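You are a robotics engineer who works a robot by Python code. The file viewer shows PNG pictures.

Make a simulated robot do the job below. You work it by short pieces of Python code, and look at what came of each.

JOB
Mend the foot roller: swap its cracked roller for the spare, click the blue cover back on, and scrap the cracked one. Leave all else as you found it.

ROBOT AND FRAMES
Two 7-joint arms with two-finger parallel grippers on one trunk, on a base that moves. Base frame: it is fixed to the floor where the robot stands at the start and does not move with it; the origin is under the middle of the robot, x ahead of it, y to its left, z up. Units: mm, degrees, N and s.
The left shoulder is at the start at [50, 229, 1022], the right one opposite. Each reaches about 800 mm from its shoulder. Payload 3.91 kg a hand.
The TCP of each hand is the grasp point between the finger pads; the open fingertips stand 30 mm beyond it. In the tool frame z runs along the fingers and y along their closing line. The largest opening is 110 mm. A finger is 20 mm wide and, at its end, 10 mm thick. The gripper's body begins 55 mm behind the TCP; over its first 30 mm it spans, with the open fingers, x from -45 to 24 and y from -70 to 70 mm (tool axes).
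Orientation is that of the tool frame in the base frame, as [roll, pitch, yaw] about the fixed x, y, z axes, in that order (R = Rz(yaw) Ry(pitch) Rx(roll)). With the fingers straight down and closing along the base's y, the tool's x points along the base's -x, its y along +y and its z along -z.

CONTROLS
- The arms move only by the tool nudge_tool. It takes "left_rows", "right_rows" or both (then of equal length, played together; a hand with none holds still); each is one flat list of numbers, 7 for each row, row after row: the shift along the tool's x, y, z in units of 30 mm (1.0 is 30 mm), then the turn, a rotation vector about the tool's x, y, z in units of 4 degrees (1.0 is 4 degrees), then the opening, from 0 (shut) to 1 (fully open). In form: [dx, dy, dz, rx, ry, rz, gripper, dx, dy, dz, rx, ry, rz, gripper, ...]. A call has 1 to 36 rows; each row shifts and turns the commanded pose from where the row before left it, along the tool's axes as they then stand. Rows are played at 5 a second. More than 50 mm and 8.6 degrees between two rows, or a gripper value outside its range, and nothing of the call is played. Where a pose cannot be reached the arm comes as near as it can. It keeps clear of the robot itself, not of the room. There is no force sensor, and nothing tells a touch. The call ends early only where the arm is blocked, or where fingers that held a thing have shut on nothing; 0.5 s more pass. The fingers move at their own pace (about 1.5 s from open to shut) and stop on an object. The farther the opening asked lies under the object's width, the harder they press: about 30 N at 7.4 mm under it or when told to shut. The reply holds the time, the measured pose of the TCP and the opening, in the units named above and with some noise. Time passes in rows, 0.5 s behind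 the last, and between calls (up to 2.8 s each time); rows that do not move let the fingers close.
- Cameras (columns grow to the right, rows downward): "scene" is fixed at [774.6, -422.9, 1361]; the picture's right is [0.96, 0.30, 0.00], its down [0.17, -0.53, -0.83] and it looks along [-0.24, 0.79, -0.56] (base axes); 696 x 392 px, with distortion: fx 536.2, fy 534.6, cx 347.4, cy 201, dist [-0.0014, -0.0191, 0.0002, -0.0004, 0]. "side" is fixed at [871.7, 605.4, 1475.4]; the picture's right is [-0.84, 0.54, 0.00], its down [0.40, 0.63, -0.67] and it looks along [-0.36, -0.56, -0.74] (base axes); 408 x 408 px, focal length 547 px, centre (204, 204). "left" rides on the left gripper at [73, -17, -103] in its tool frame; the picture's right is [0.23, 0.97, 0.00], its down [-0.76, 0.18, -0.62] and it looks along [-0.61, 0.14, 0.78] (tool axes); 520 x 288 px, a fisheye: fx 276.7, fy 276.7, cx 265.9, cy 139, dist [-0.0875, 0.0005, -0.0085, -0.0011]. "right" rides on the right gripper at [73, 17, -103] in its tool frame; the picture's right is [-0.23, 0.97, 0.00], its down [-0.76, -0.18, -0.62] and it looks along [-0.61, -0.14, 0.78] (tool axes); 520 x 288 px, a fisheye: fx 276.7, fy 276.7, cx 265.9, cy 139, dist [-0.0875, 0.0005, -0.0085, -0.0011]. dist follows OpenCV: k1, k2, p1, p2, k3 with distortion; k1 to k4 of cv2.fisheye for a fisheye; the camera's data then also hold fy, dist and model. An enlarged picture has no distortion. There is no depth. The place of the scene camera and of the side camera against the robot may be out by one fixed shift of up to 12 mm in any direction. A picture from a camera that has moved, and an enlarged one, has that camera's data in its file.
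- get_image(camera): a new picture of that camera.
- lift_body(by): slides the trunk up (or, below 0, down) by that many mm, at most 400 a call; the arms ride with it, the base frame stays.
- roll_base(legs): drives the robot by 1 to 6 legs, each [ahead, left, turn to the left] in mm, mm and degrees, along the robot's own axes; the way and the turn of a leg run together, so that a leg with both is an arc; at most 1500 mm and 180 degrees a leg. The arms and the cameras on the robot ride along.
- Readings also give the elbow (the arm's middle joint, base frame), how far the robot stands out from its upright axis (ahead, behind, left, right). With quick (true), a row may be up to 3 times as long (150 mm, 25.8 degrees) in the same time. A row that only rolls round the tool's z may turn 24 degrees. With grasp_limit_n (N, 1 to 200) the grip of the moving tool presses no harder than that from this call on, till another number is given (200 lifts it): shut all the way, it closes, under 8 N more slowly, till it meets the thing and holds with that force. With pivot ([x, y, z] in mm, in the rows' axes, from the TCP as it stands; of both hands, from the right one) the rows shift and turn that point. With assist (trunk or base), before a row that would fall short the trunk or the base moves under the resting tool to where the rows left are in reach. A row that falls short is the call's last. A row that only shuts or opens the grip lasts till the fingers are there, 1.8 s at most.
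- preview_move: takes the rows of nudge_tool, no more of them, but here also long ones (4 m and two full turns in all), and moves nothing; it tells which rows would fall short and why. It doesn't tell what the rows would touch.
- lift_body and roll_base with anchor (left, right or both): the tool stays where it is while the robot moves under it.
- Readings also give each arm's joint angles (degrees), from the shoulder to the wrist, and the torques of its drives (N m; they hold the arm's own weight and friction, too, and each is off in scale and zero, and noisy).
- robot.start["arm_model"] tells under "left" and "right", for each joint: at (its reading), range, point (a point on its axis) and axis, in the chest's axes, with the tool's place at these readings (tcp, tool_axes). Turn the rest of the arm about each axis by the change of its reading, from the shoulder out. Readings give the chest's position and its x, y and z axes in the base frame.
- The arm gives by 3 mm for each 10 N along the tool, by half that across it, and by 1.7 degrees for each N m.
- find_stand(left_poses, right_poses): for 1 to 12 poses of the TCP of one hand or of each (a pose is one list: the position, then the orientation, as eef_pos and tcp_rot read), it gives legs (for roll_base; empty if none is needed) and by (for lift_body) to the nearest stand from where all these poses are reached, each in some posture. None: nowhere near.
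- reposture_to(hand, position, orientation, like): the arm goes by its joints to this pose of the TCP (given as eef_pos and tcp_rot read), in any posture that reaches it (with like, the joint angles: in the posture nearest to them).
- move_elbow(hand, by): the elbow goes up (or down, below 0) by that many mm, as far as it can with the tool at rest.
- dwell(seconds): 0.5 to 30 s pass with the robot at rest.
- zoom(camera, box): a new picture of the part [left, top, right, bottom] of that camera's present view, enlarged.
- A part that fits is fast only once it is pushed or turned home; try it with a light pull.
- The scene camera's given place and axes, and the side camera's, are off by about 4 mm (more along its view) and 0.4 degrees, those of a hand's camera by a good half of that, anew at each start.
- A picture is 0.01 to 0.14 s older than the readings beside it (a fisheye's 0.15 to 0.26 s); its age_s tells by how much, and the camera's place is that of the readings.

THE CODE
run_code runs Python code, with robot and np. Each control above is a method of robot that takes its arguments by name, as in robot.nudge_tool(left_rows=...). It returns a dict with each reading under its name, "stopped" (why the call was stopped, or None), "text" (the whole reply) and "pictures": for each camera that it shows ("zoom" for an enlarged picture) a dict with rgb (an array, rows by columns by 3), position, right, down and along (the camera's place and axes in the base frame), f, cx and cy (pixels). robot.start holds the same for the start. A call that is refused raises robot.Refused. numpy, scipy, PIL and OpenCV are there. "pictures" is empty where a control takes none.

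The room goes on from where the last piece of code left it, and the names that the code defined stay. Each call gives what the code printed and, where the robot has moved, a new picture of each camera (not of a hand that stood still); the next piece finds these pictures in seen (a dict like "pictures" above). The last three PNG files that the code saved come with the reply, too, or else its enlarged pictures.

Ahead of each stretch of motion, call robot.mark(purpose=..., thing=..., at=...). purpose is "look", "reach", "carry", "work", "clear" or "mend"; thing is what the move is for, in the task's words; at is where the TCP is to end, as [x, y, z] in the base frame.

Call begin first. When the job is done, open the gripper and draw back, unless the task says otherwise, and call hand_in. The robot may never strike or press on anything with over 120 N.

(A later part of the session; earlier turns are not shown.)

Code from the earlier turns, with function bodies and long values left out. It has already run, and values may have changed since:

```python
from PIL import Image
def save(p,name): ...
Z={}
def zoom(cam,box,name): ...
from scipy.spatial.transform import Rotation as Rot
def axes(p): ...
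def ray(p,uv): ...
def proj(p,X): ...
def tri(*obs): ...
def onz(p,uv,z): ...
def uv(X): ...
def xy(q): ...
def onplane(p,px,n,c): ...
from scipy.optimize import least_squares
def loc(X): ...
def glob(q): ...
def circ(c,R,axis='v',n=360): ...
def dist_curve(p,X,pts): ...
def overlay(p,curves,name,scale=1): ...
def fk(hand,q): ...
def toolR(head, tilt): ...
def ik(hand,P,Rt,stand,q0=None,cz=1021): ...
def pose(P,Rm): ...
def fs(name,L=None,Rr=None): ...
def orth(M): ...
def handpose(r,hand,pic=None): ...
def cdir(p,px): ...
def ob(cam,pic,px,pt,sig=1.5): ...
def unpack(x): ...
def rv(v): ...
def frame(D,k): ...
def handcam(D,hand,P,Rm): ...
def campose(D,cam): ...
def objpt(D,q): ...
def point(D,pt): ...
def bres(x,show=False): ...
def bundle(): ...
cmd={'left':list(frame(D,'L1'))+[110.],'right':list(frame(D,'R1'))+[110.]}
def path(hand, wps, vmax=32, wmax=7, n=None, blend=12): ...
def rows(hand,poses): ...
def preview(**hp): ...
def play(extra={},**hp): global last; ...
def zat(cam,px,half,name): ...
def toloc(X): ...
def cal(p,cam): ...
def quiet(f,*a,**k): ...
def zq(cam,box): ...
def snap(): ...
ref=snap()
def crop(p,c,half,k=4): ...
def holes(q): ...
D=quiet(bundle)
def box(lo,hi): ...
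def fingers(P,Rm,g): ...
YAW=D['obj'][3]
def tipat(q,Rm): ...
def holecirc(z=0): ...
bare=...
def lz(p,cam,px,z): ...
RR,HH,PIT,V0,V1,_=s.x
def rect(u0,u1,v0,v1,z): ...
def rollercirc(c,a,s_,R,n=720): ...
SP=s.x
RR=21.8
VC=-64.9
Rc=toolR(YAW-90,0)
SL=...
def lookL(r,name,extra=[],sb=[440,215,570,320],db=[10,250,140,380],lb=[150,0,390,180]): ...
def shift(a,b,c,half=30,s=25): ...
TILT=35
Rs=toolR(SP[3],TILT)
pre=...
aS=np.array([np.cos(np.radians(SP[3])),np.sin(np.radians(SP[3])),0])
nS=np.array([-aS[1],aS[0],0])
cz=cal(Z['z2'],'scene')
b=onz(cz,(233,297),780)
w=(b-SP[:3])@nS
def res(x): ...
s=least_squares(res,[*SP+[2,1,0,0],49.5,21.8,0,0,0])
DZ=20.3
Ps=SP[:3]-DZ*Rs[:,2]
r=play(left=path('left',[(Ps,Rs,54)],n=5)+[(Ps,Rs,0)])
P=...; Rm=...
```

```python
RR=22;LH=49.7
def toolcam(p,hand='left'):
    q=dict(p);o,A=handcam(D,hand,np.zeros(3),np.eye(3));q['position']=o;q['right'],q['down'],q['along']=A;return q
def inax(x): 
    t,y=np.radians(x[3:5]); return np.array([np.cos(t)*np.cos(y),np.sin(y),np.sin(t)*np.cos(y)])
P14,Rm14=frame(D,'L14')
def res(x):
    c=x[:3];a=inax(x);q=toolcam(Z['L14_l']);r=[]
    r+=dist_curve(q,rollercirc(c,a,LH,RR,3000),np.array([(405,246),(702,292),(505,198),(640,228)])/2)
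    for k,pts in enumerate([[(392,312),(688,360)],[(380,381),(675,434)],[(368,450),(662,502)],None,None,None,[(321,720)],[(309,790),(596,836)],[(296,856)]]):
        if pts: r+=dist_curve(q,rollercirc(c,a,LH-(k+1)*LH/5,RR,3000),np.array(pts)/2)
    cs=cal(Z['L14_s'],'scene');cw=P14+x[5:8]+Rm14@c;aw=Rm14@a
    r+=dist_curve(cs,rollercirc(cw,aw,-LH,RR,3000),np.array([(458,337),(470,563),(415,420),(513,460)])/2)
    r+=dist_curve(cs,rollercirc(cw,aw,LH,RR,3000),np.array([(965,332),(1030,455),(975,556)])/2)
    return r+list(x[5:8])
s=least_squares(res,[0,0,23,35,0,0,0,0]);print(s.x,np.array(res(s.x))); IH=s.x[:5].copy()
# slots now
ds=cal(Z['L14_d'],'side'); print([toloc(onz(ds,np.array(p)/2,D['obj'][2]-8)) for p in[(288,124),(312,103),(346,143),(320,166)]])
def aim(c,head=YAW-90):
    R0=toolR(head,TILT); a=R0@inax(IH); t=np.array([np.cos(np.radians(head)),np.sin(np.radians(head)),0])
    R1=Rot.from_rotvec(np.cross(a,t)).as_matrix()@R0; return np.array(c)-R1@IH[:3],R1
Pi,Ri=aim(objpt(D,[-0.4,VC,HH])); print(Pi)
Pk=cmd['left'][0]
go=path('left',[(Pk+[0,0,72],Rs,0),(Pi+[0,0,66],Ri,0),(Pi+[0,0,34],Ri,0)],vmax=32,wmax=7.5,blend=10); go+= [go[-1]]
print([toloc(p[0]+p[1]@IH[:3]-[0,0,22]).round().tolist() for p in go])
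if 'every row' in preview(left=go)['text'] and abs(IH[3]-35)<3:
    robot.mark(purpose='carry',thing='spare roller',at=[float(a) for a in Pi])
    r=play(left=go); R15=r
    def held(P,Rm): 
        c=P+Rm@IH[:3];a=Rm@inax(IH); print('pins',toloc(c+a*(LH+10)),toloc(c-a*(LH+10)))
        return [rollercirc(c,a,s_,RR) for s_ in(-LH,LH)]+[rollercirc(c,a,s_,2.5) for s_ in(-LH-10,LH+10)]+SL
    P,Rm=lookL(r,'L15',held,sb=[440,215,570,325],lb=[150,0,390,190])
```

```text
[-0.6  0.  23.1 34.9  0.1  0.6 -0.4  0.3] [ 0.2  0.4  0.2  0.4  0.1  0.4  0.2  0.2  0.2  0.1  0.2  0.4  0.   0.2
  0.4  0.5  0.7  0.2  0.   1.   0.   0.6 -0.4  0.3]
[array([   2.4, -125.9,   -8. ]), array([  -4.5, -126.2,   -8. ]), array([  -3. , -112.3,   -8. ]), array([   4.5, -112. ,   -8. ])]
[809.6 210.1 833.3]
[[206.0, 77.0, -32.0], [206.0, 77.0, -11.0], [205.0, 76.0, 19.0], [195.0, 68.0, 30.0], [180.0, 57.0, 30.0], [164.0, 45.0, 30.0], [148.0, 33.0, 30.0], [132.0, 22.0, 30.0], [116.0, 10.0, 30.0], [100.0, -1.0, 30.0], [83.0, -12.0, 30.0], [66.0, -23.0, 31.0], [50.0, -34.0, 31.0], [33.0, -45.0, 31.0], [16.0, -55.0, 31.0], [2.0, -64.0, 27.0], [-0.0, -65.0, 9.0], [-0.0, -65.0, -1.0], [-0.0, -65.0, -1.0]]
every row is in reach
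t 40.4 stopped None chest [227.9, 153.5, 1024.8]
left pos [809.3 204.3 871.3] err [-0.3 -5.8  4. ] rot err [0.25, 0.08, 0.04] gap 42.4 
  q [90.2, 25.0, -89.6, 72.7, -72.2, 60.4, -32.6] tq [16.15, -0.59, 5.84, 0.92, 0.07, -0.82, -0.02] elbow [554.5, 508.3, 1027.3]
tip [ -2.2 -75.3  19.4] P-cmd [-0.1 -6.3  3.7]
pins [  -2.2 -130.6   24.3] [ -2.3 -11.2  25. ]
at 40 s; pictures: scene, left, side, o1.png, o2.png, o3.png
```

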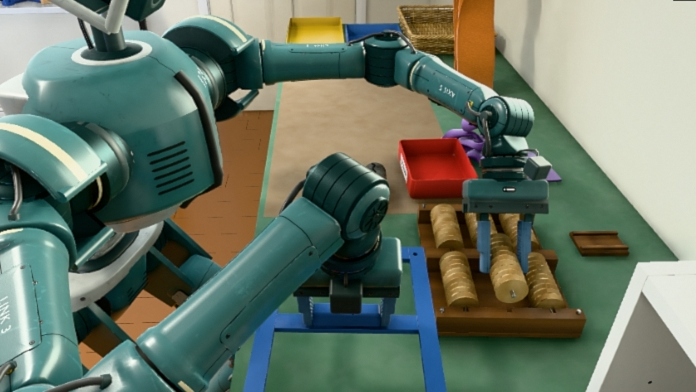

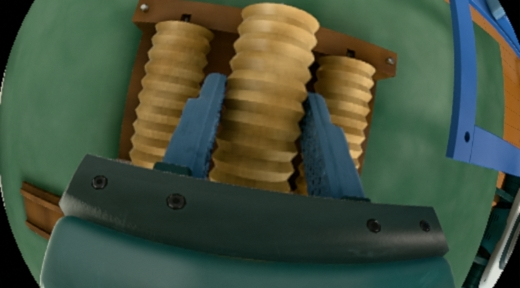

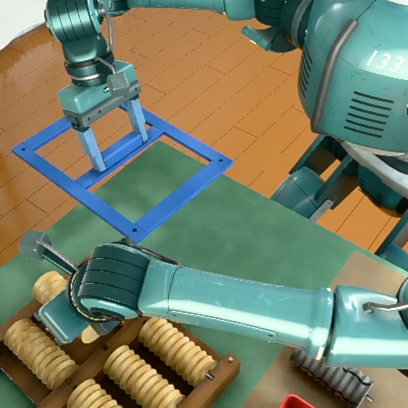

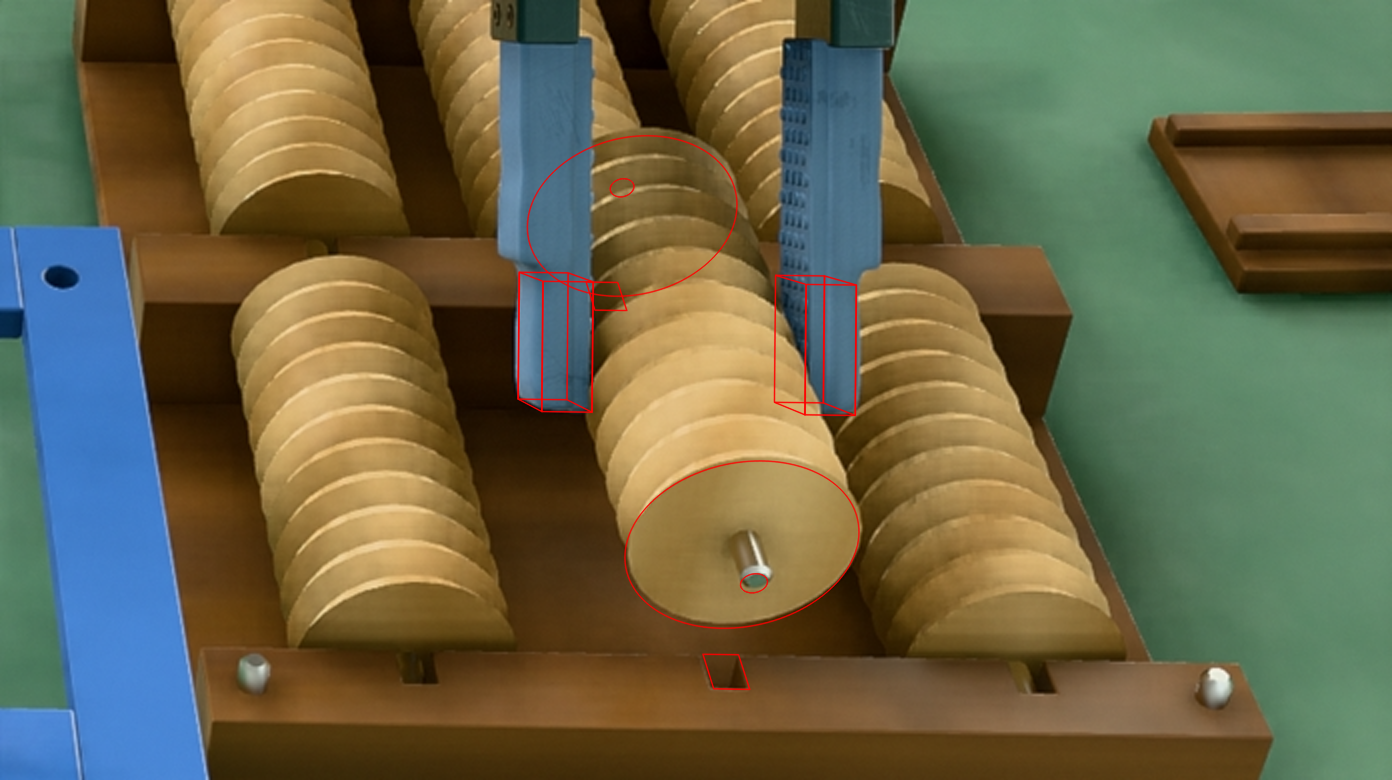

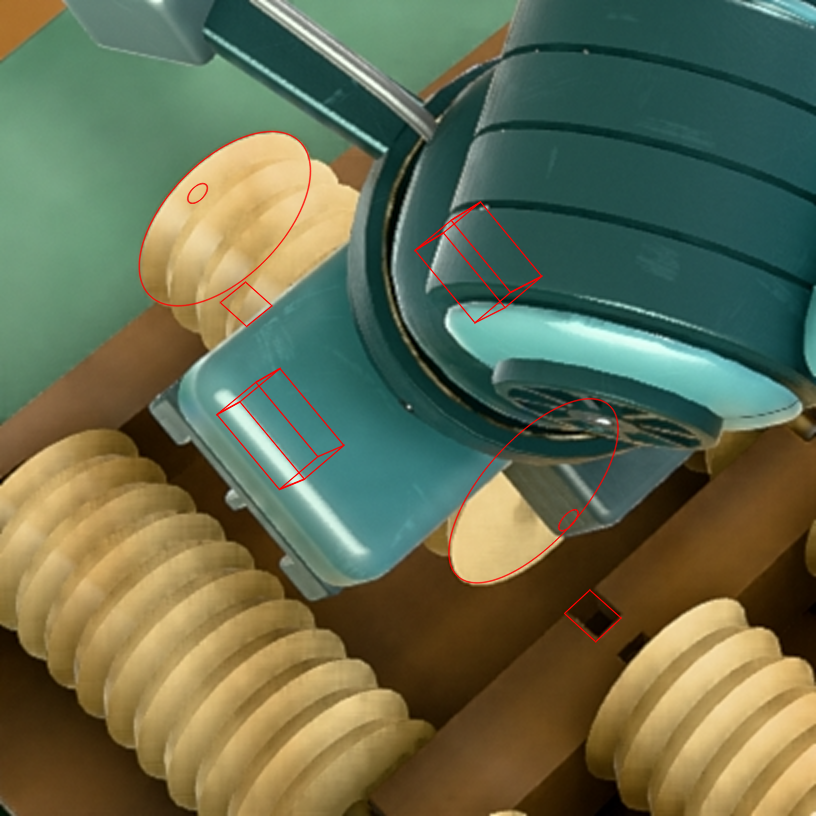

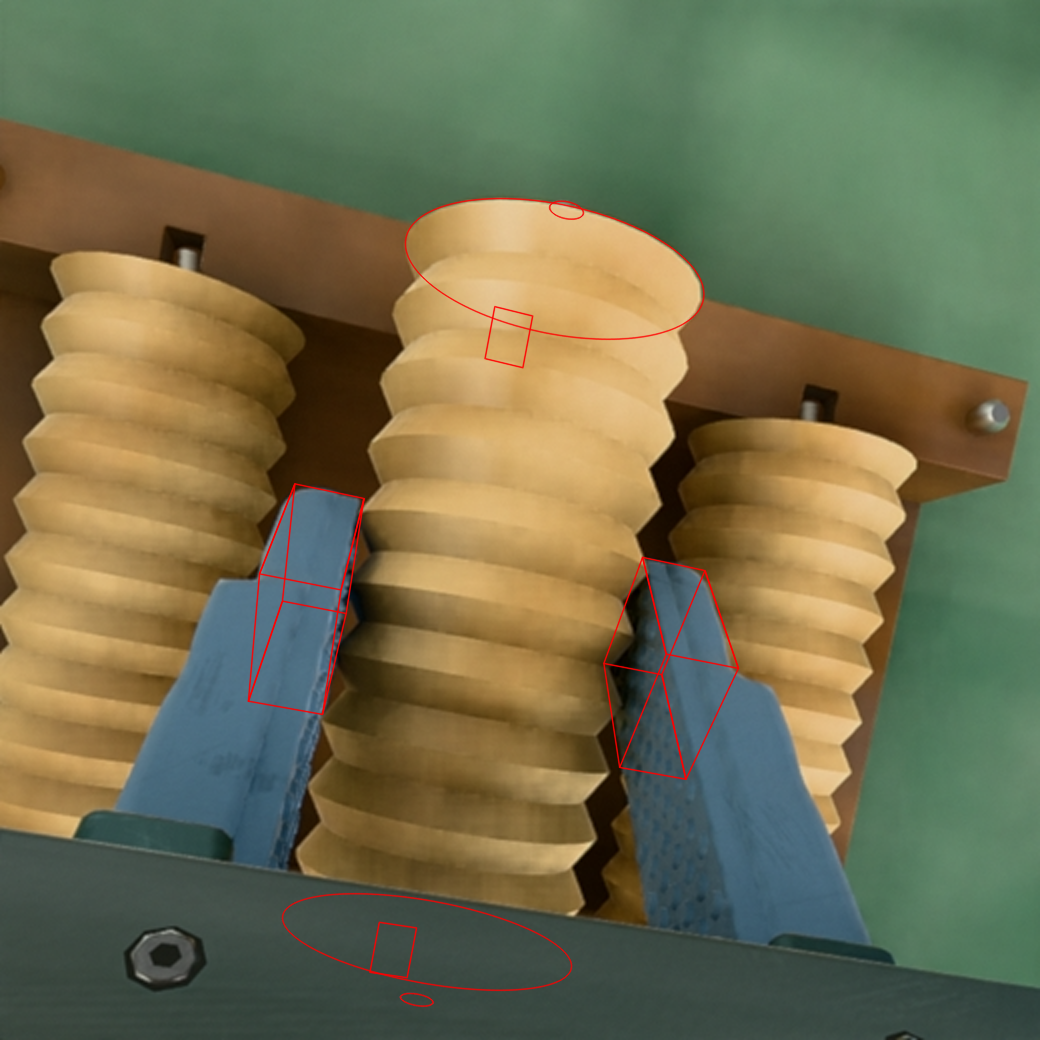

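```python
def fitroller(obs,x0):
    def res(x):
        c=objpt(D,x[:3]); a=rv([0,0,D['obj'][3]])@np.array([np.tan(np.radians(x[3])),-1,np.tan(np.radians(x[4]))]); r=[]
        for p,cam,s_,R_,pts in obs: r+=dist_curve(cal(p,cam),rollercirc(c,a,s_,R_,3000),np.array(pts)/2)
        return r
    s=least_squares(res,x0); print('fit',np.round(s.x,2).tolist(),np.array(res(s.x))); return s.x
x=fitroller([(Z['L15_s'],'scene',LH,RR,[(627,560),(861,525),(760,460),(728,625)]),(Z['L15_s'],'scene',-LH,RR,[(650,127),(700,141)]),
 (Z['L15_d'],'side',LH,RR,[(139,270),(272,132),(190,173)]),(Z['L15_d'],'side',-LH,RR,[(449,545),(480,585),(530,568)])],[-2.2,-70.5,25,0,0])
cW=objpt(D,x[:3]); aW=rv([0,0,YAW])@np.array([np.tan(np.radians(x[3])),-1,np.tan(np.radians(x[4]))]); aW/=np.linalg.norm(aW)
aW=(aW+Rm@inax(IH))/2
dR=Rot.from_rotvec(np.cross(aW,rv([0,0,YAW])@[0,-1,0])).as_matrix()
cmd['left'][0]=cW-Rm@IH[:3]; cmd['left'][1]=Rm.copy(); Ri=dR@Rm
def atc(u,v,z): return objpt(D,[u,v,z])-Ri@IH[:3]
if np.abs(x[:3]-[-2.2,-70.9,24.7]).max()<2:
    ps=path('left',[(atc(-0.5,VC,16),Ri,0),(atc(-0.5,VC,-2),Ri,0)],n=5,blend=2); ps+=[ps[-1]]
    r=play(left=ps); R16=r
    SL=[objpt(D,rect(-4.0,3.0,-126.5,-117.2,-8)),objpt(D,rect(-3.8,3.2,-12.8,-3.2,-8))]
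    P,Rm=lookL(r,'L16',held,sb=[465,250,555,325],lb=[150,0,390,190])
```

```text
fit [-1.66, -69.88, 24.99, 0.13, -1.09] [0.2 0.6 0.6 0.6 1.  0.2 0.2 1.7 0.4 0.1 0.3 1.6]
t 41.9 stopped None chest [227.9, 153.5, 1024.8]
left pos [811.2 211.1 841.9] err [ 1.7  0.9 -2.3] rot err [0.05, -0.01, 0.09] gap 42.4 
  q [87.1, 26.2, -89.9, 73.0, -73.0, 57.8, -34.6] tq [15.59, -0.9, 5.71, 0.88, 0.11, -0.72, -0.11] elbow [551.3, 514.5, 1008.8]
tip [  1.  -68.4  -9.7] P-cmd [ 1.2  1.4 -2.4]
pins [   1.1 -123.6   -4.1] [ 1.  -4.2 -4.8]
at 42 s; pictures: scene, left, side, o1.png, o2.png, o3.png
```

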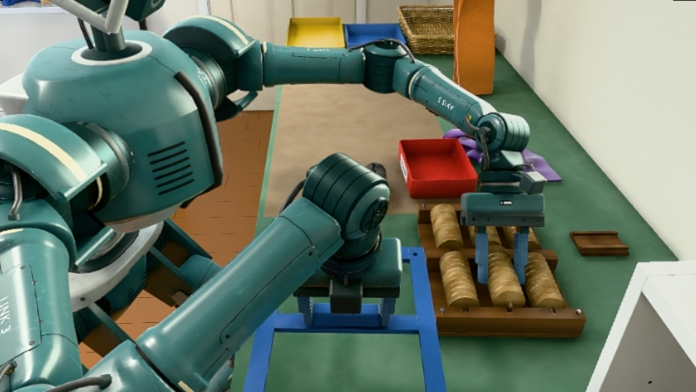

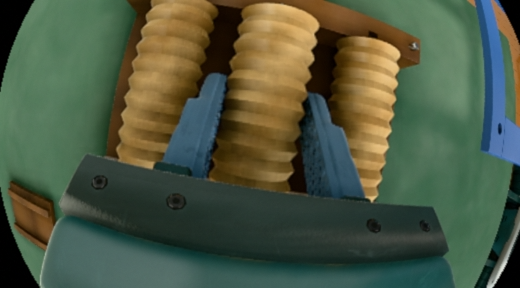

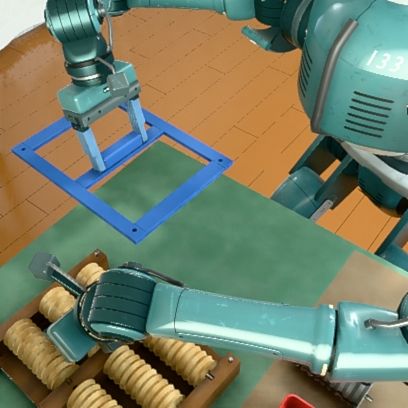

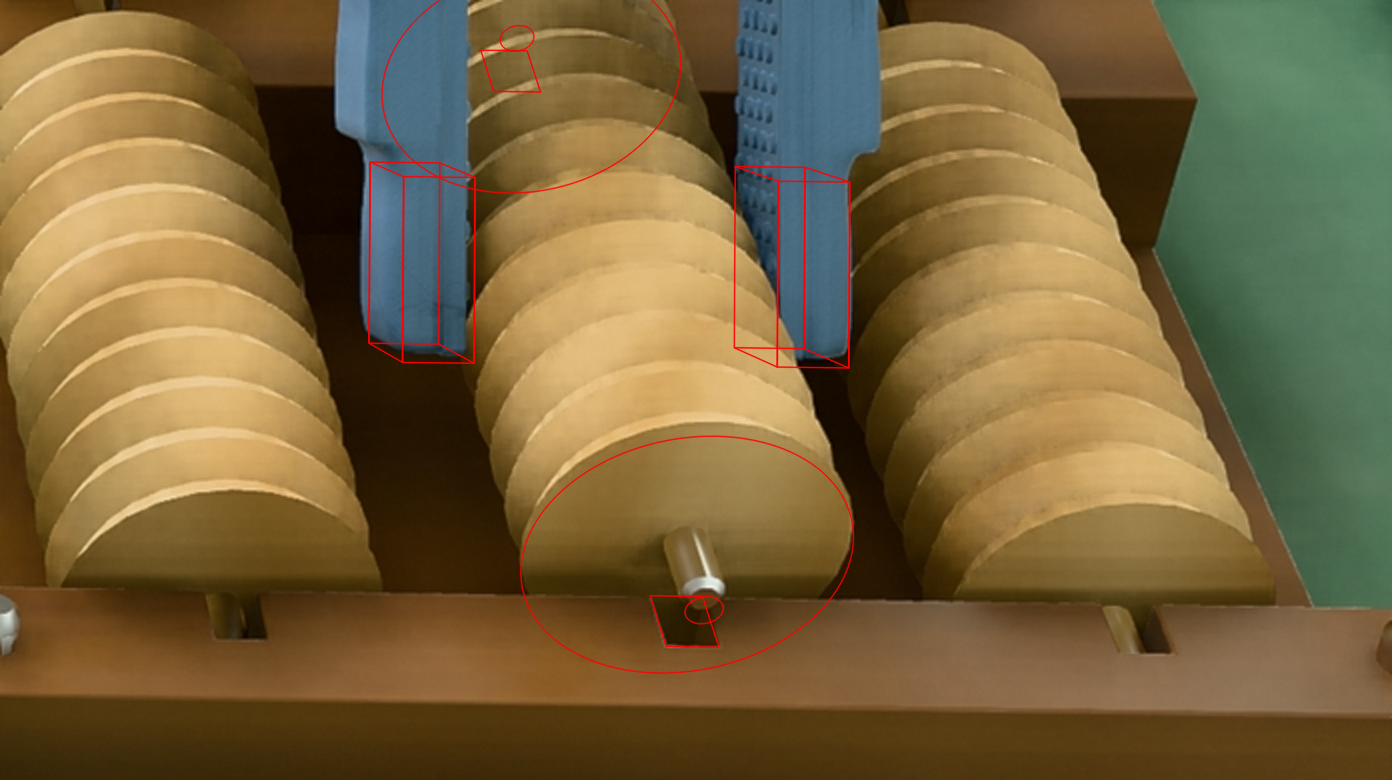

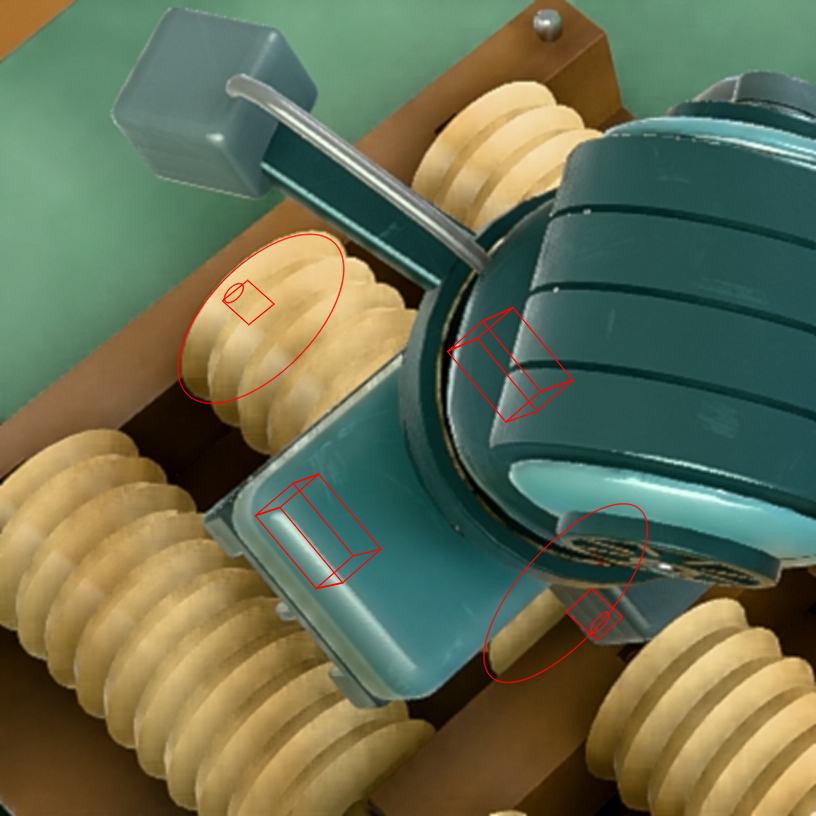

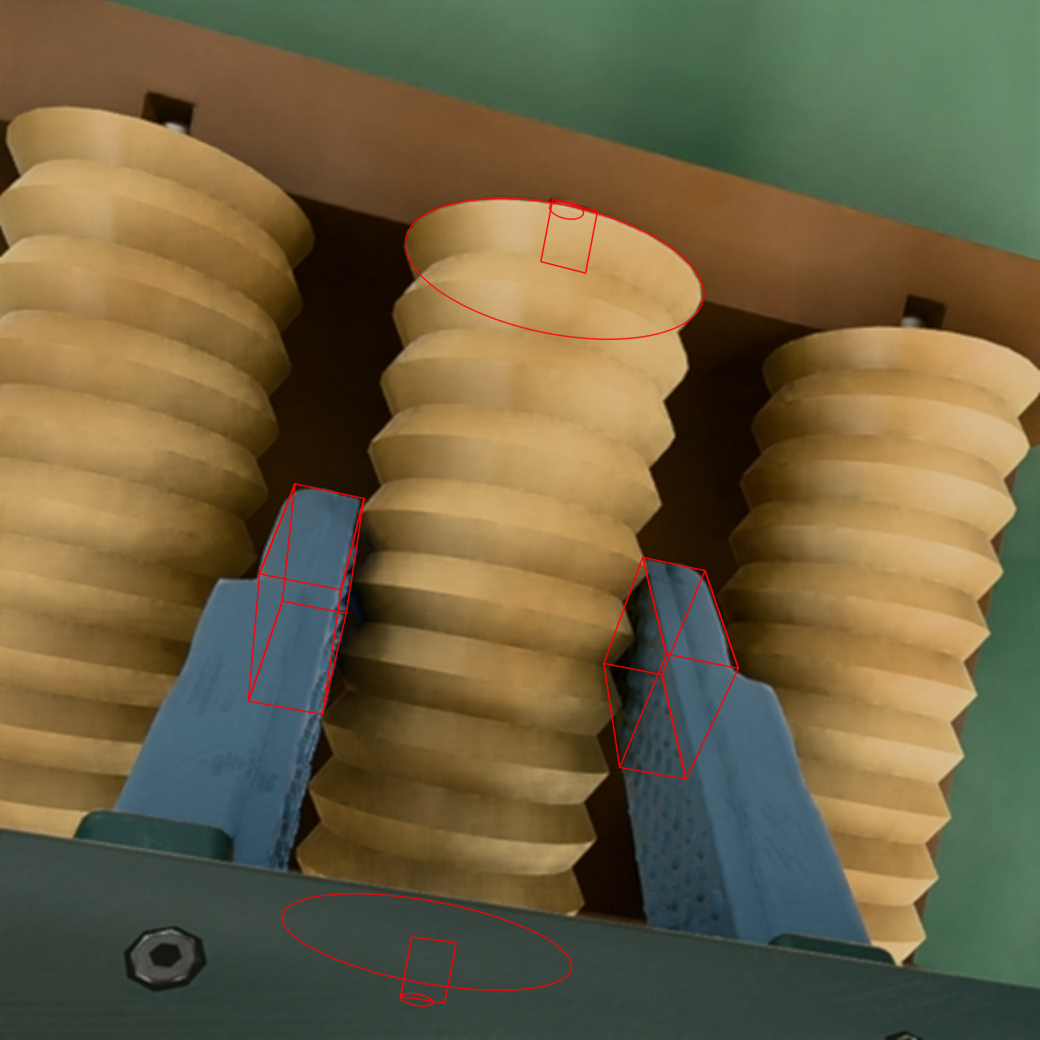

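```python
def fitend(obs,x0):
    def res(x):
        c=objpt(D,x[:3]); a=rv([0,0,D['obj'][3]])@np.array([0,-1.,0]); r=[]
        for p,cam,s_,R_,pts in obs: r+=dist_curve(cal(p,cam),rollercirc(c,a,s_,R_,3000),np.array(pts)/2)
        return r
    s=least_squares(res,x0); print('fit',np.round(s.x,2).tolist(),np.array(res(s.x))); return s.x
x=fitend([(Z['L16_s'],'scene',LH,RR,[(521,560),(853,512),(710,422),(830,595),(580,465)]),(Z['L16_s'],'scene',LH+10,0.01,[(705,597)]),
 (Z['L16_d'],'side',LH,RR,[(181,368),(308,230),(230,273),(338,242)])],[0.5,-63,-3])
q=cal(Z['L16_l'],'L16')
a=[toloc(onz(q,np.array(p)/2,D['obj'][2]-8)) for p in[(147,91),(195,103),(907,293),(945,303)]]; print(a,np.mean(a,0))
q=cal(Z['L16_s'],'scene')
a=[toloc(onz(q,np.array(p)/2,D['obj'][2]-8)) for p in[(213,639),(268,640),(666,646),(720,647),(1118,653),(1173,654)]]; print(a,np.mean(a,0))
```

```text
fit [1.2, -63.1, -2.79] [0.1 0.1 1.  2.5 0.3 0.4 1.8 1.  0.8 1.1]
[array([  62.1, -126.4,   -8. ]), array([  55.5, -126.5,   -8. ]), array([ -55.3, -126.6,   -8. ]), array([ -62. , -126.6,   -8. ])] [   0.1 -126.5   -8. ]
[array([ -64.1, -126.6,   -8. ]), array([ -56.7, -126.6,   -8. ]), array([  -3.9, -126.6,   -8. ]), array([   3.3, -126.6,   -8. ]), array([  56. , -126.7,   -8. ]), array([  63.3, -126.7,   -8. ])] [  -0.4 -126.6   -8. ]
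at 42 s; pictures: none, as the robot has not moved
```

```python
RZ=rv([0,0,YAW]); Pk=cmd['left'][0]
ps=[(Pk+RZ@np.array(d),Ri,0) for d in[(-1.3,-1.5,-0.8),(-1.3,-1.5,-3.5),(-1.3,-1.5,-7.5),(-1.3,-1.5,-10.6)]]
r=play(left=ps); R17=r
P,Rm=lookL(r,'L17',lambda P,Rm:[objpt(D,circ((-0.4,VC-LH,HH),RR))]+SL,sb=[465,250,555,325],lb=[150,0,390,190])
print(shift(Z['L16_l'],Z['L17_l'],(255,260),50,15))
```

```text
t 43.0 stopped None chest [229.4, 154.5, 1023.2]
left pos [810.5 209.9 833.5] err [ 1.8  1.5 -0.1] rot err [-0.05, -0.04, -0.11] gap 42.4 
  q [87.1, 26.1, -91.7, 73.3, -72.3, 56.0, -35.0] tq [14.25, 0.17, 4.59, 1.22, 0.04, -0.23, -0.03] elbow [553.6, 511.3, 1007.4]
tip [ -0.4 -69.5 -18.2] P-cmd [ 0.9  1.7 -0.4]
(0.65, 0.15, 0.99)
at 43 s; pictures: scene, left, side, o1.png, o2.png, o3.png
```

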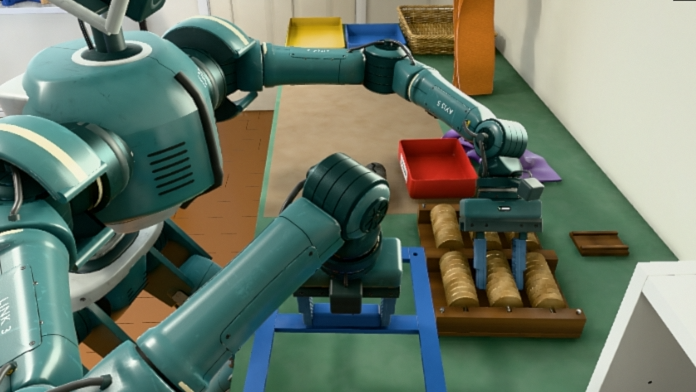

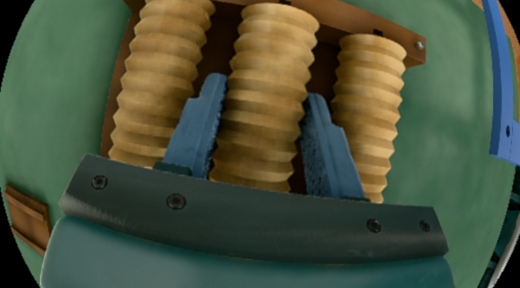

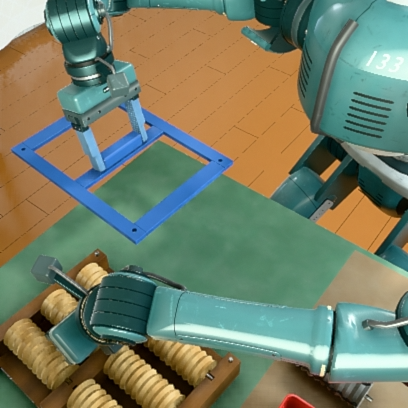

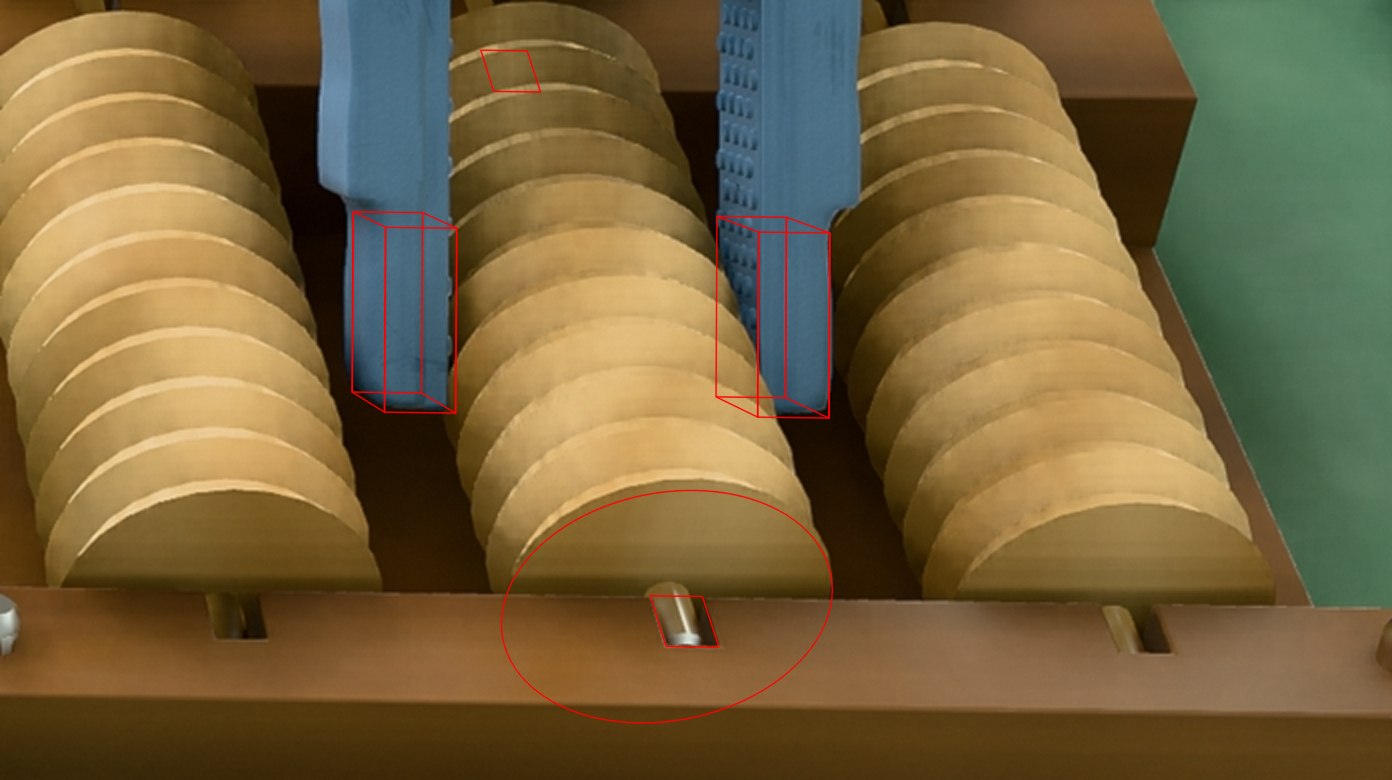

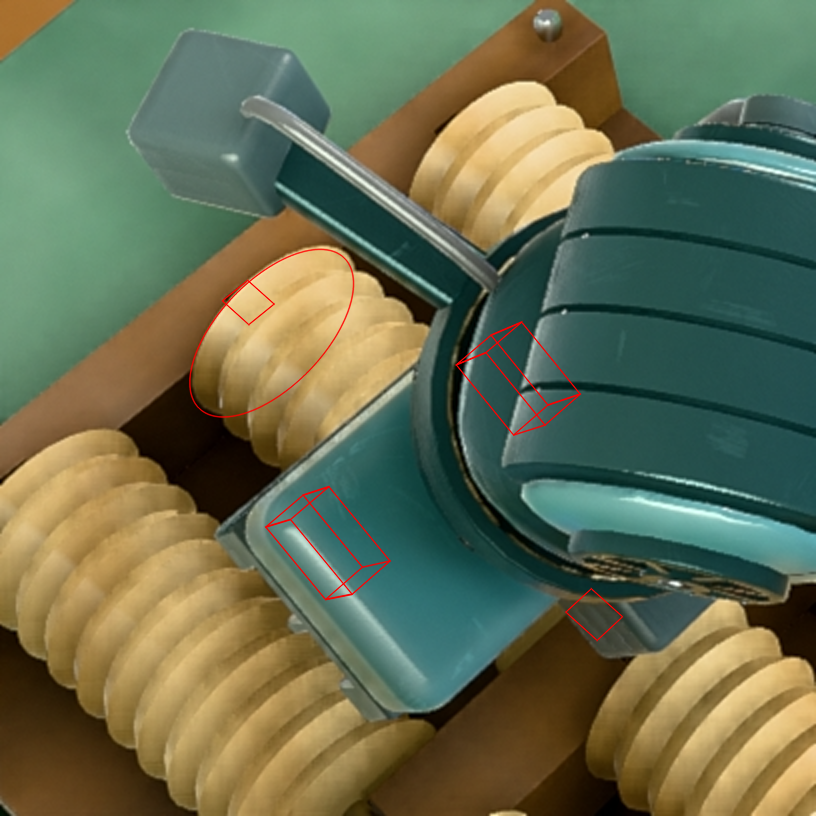

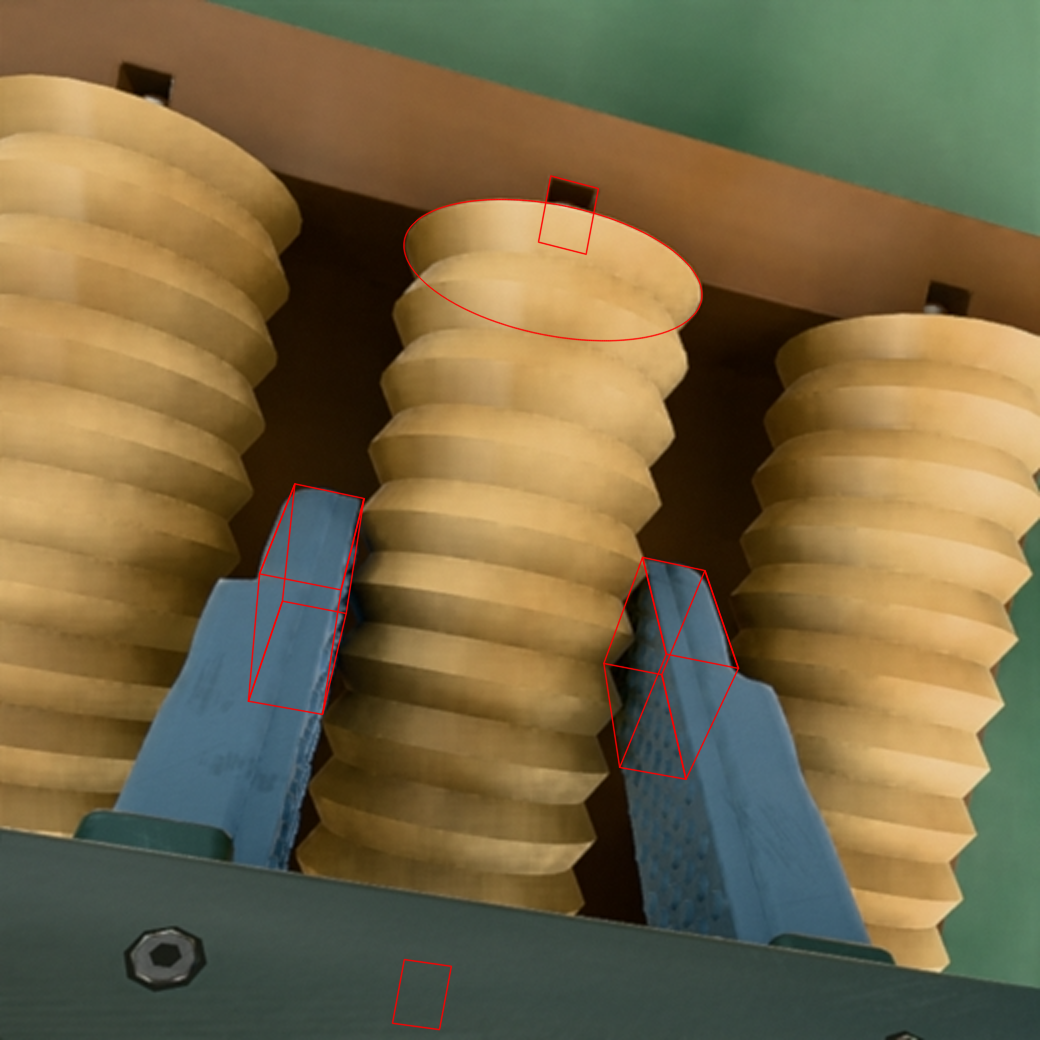

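```python
Pk=cmd['left'][0]+RZ@np.array([0,-0.3,-1.6])
r=play(left=[(Pk,Ri,0),(Pk,Ri,49.5)]); R18=r
P,Rm=lookL(r,'L18',lambda P,Rm:[objpt(D,circ((-0.4,VC-LH,HH),RR))]+SL,sb=[465,245,555,325],lb=[150,0,390,190])
```

```text
t 43.7 stopped None chest [229.2, 154.6, 1023.1]
left pos [808.6 211.  830.6] err [-0.2  2.9 -1.4] rot err [0.05, -0.01, -0.01] gap 49.8 
  q [86.9, 26.0, -91.8, 73.0, -72.4, 56.0, -35.1] tq [15.18, -0.89, 5.59, 0.92, 0.09, -0.67, -0.05] elbow [553.2, 515.7, 1007.9]
tip [ -0.6 -69.1 -21.1] P-cmd [ 0.5  2.4 -1.6]
at 44 s; pictures: scene, left, side, o1.png, o2.png, o3.png
```

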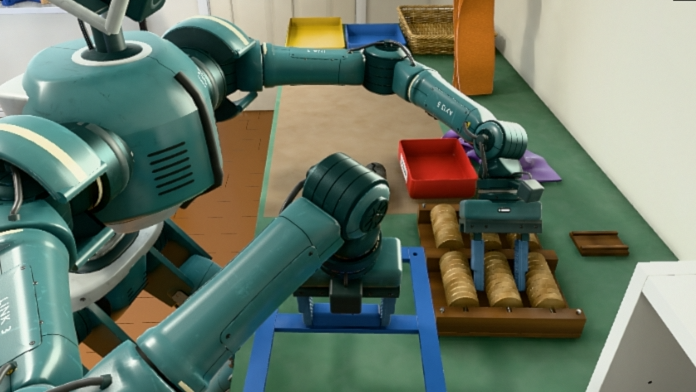

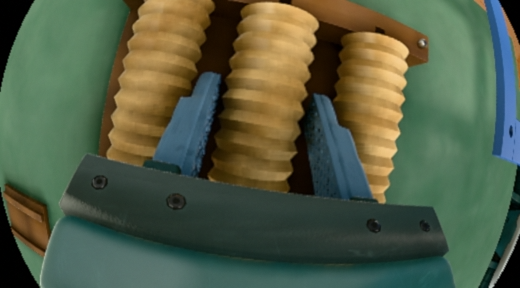

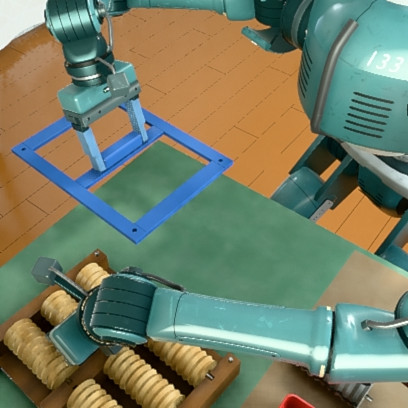

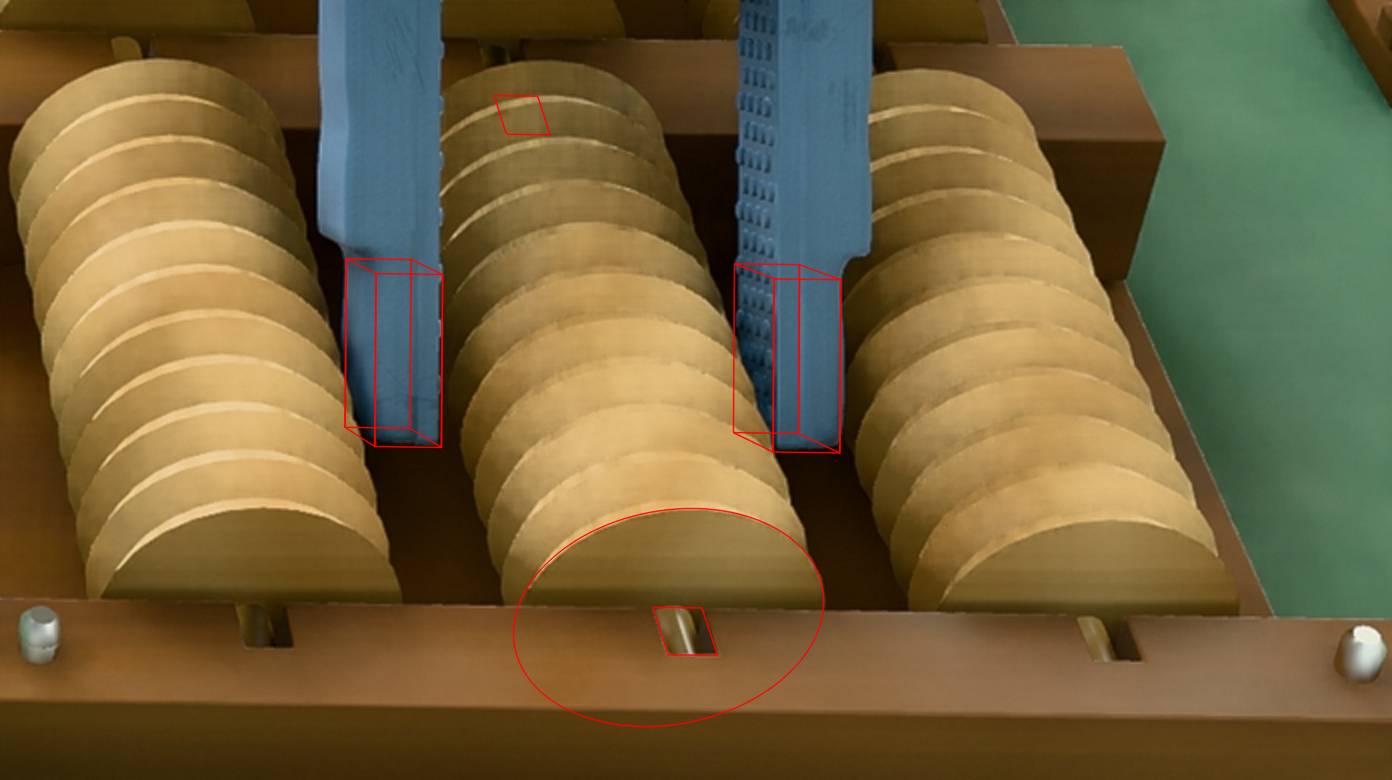

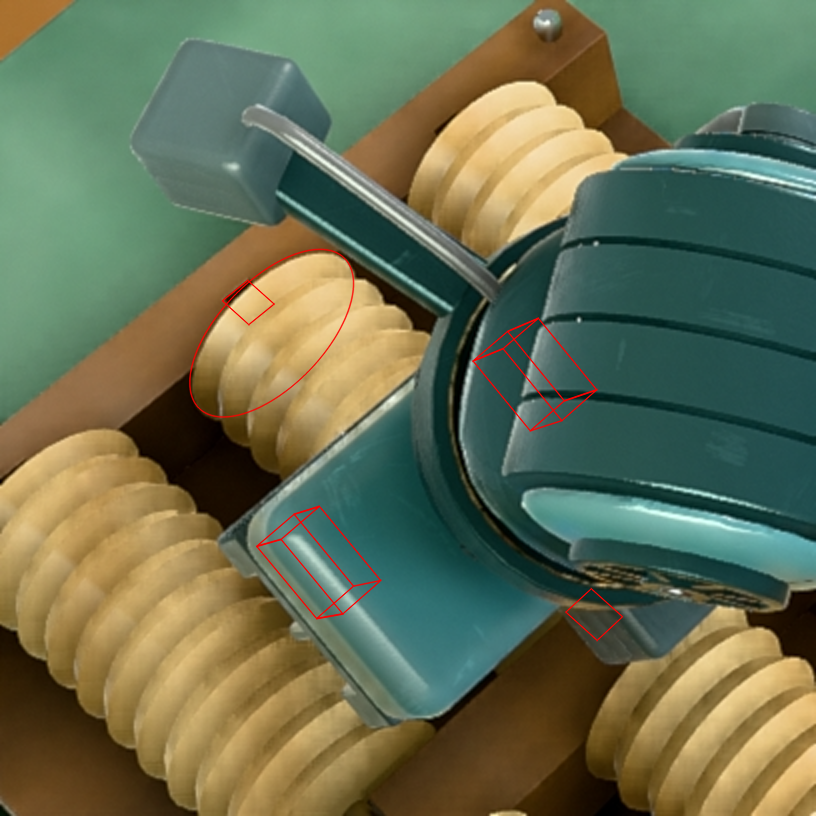

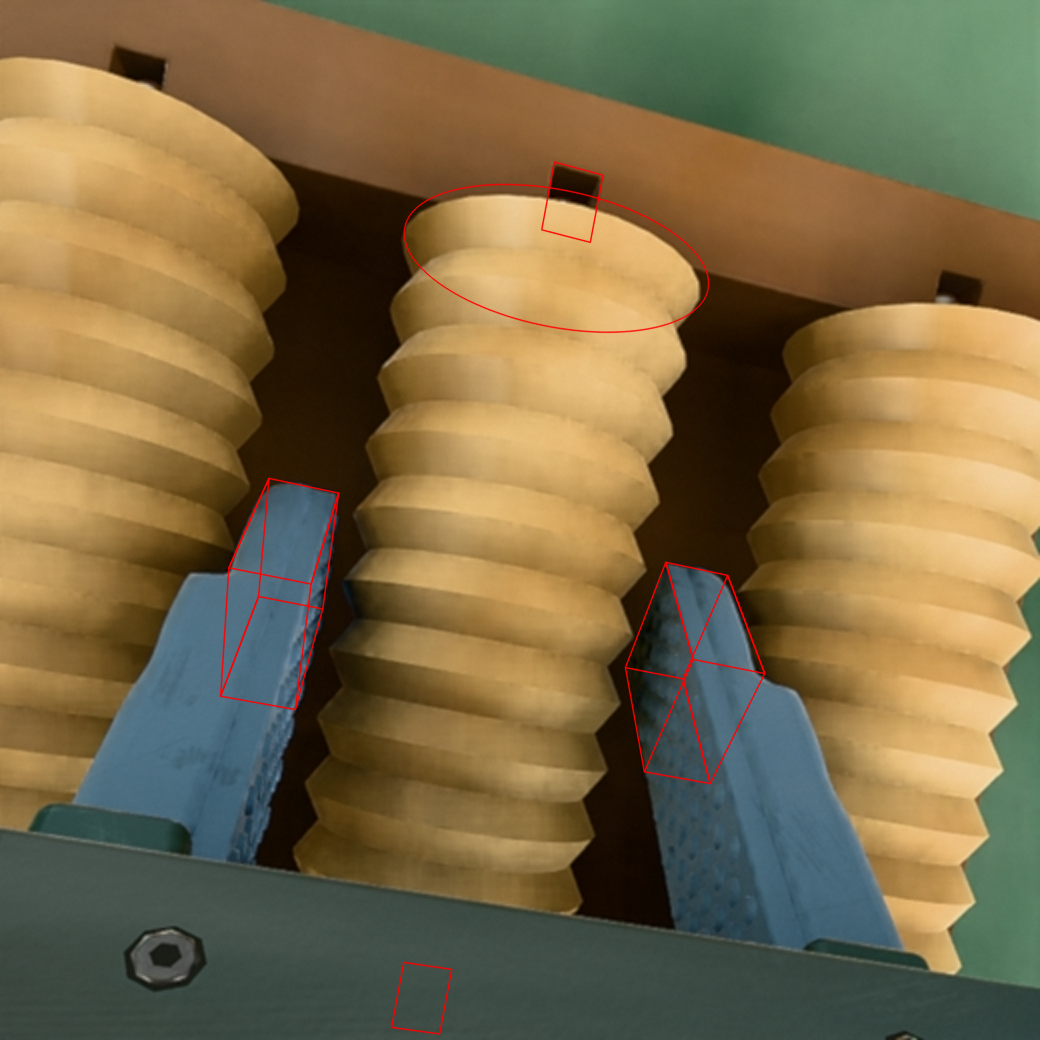

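```python
cmd['left'][0]=cmd['left'][0]+[0.7,2.0,-1.5]
Pk=cmd['left'][0]
CR=np.array([562.8,430.3,802.3]); Pwait=CR+[0,0,70]
ps=path('left',[(Pk+RZ@[0,22,68],Ri,49.5),(Pwait+[12,-6,24],Rc,66),(Pwait,Rc,66)],vmax=36,blend=10)
print([(toloc(p[0]).round().tolist(),round(min(toloc(f)[:,2].min() for f in fingers(*p)))) for p in ps])
if 'every row' in preview(left=ps)['text']:
    robot.mark(purpose='clear',thing='spare roller',at=[float(a) for a in Pwait])
    r=play(left=ps); R19=r
    bare2=snap()
    Z['n_d']=zq('side',[20,255,140,375]);Z['n_s']=zq('scene',[425,235,595,330]);Z['n_g']=zq('side',[80,322,135,377])
    Image.fromarray(np.vstack([np.hstack([Z['f_d']['rgb'],Z['n_d']['rgb']]),np.hstack([Z['g_d']['rgb'],Z['n_g']['rgb']])])).save('o1.png')
    Image.fromarray(np.vstack([Z['f_s']['rgb'],Z['n_s']['rgb']])).save('o2.png')
    Image.fromarray(np.vstack([holes(ref),holes(bare),holes(bare2)])).save('o3.png')
    for k,c in [('sNL',(186,172)),('sNR',(460,184)),('sF',(69,142)),('sF',(596,148)),('dNL',(188,118)),('dFL',(257,174))]: print(k,shift(bare[k],bare2[k],c,25,15))
```

```text
[([-1.0, -49.0, 14.0], -16), ([-1.0, -42.0, 35.0], 5), ([-2.0, -31.0, 65.0], 35), ([-16.0, -7.0, 71.0], 41), ([-34.0, 21.0, 71.0], 40), ([-53.0, 49.0, 71.0], 39), ([-71.0, 76.0, 71.0], 39), ([-89.0, 104.0, 70.0], 39), ([-108.0, 132.0, 70.0], 39), ([-126.0, 159.0, 70.0], 39), ([-144.0, 187.0, 70.0], 39), ([-162.0, 214.0, 68.0], 38), ([-171.0, 225.0, 55.0], 25), ([-175.0, 229.0, 45.0], 15)]
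every row is in reach
t 47.0 stopped None chest [229.2, 154.7, 1023.7]
left pos [562.6 431.2 871.4] err [-0.2  0.9 -0.9] rot err [0.0, 0.0, -0.02] gap 64.2 
  q [106.1, 69.4, -99.5, 129.0, -82.2, 90.7, -16.6] tq [8.01, -2.02, 4.22, 0.23, -0.22, -0.24, -0.05] elbow [384.3, 673.7, 1056.9]
sNL (-2.69, -0.86, 0.989)
sNR (-2.58, 0.09, 0.99)
sF (-0.62, -0.42, 0.977)
sF (-0.48, 0.25, 0.983)
dNL (2.33, -0.8, 0.98)
dFL (1.24, 0.15, 0.974)
at 47 s; pictures: scene, left, side, o1.png, o2.png, o3.png
```

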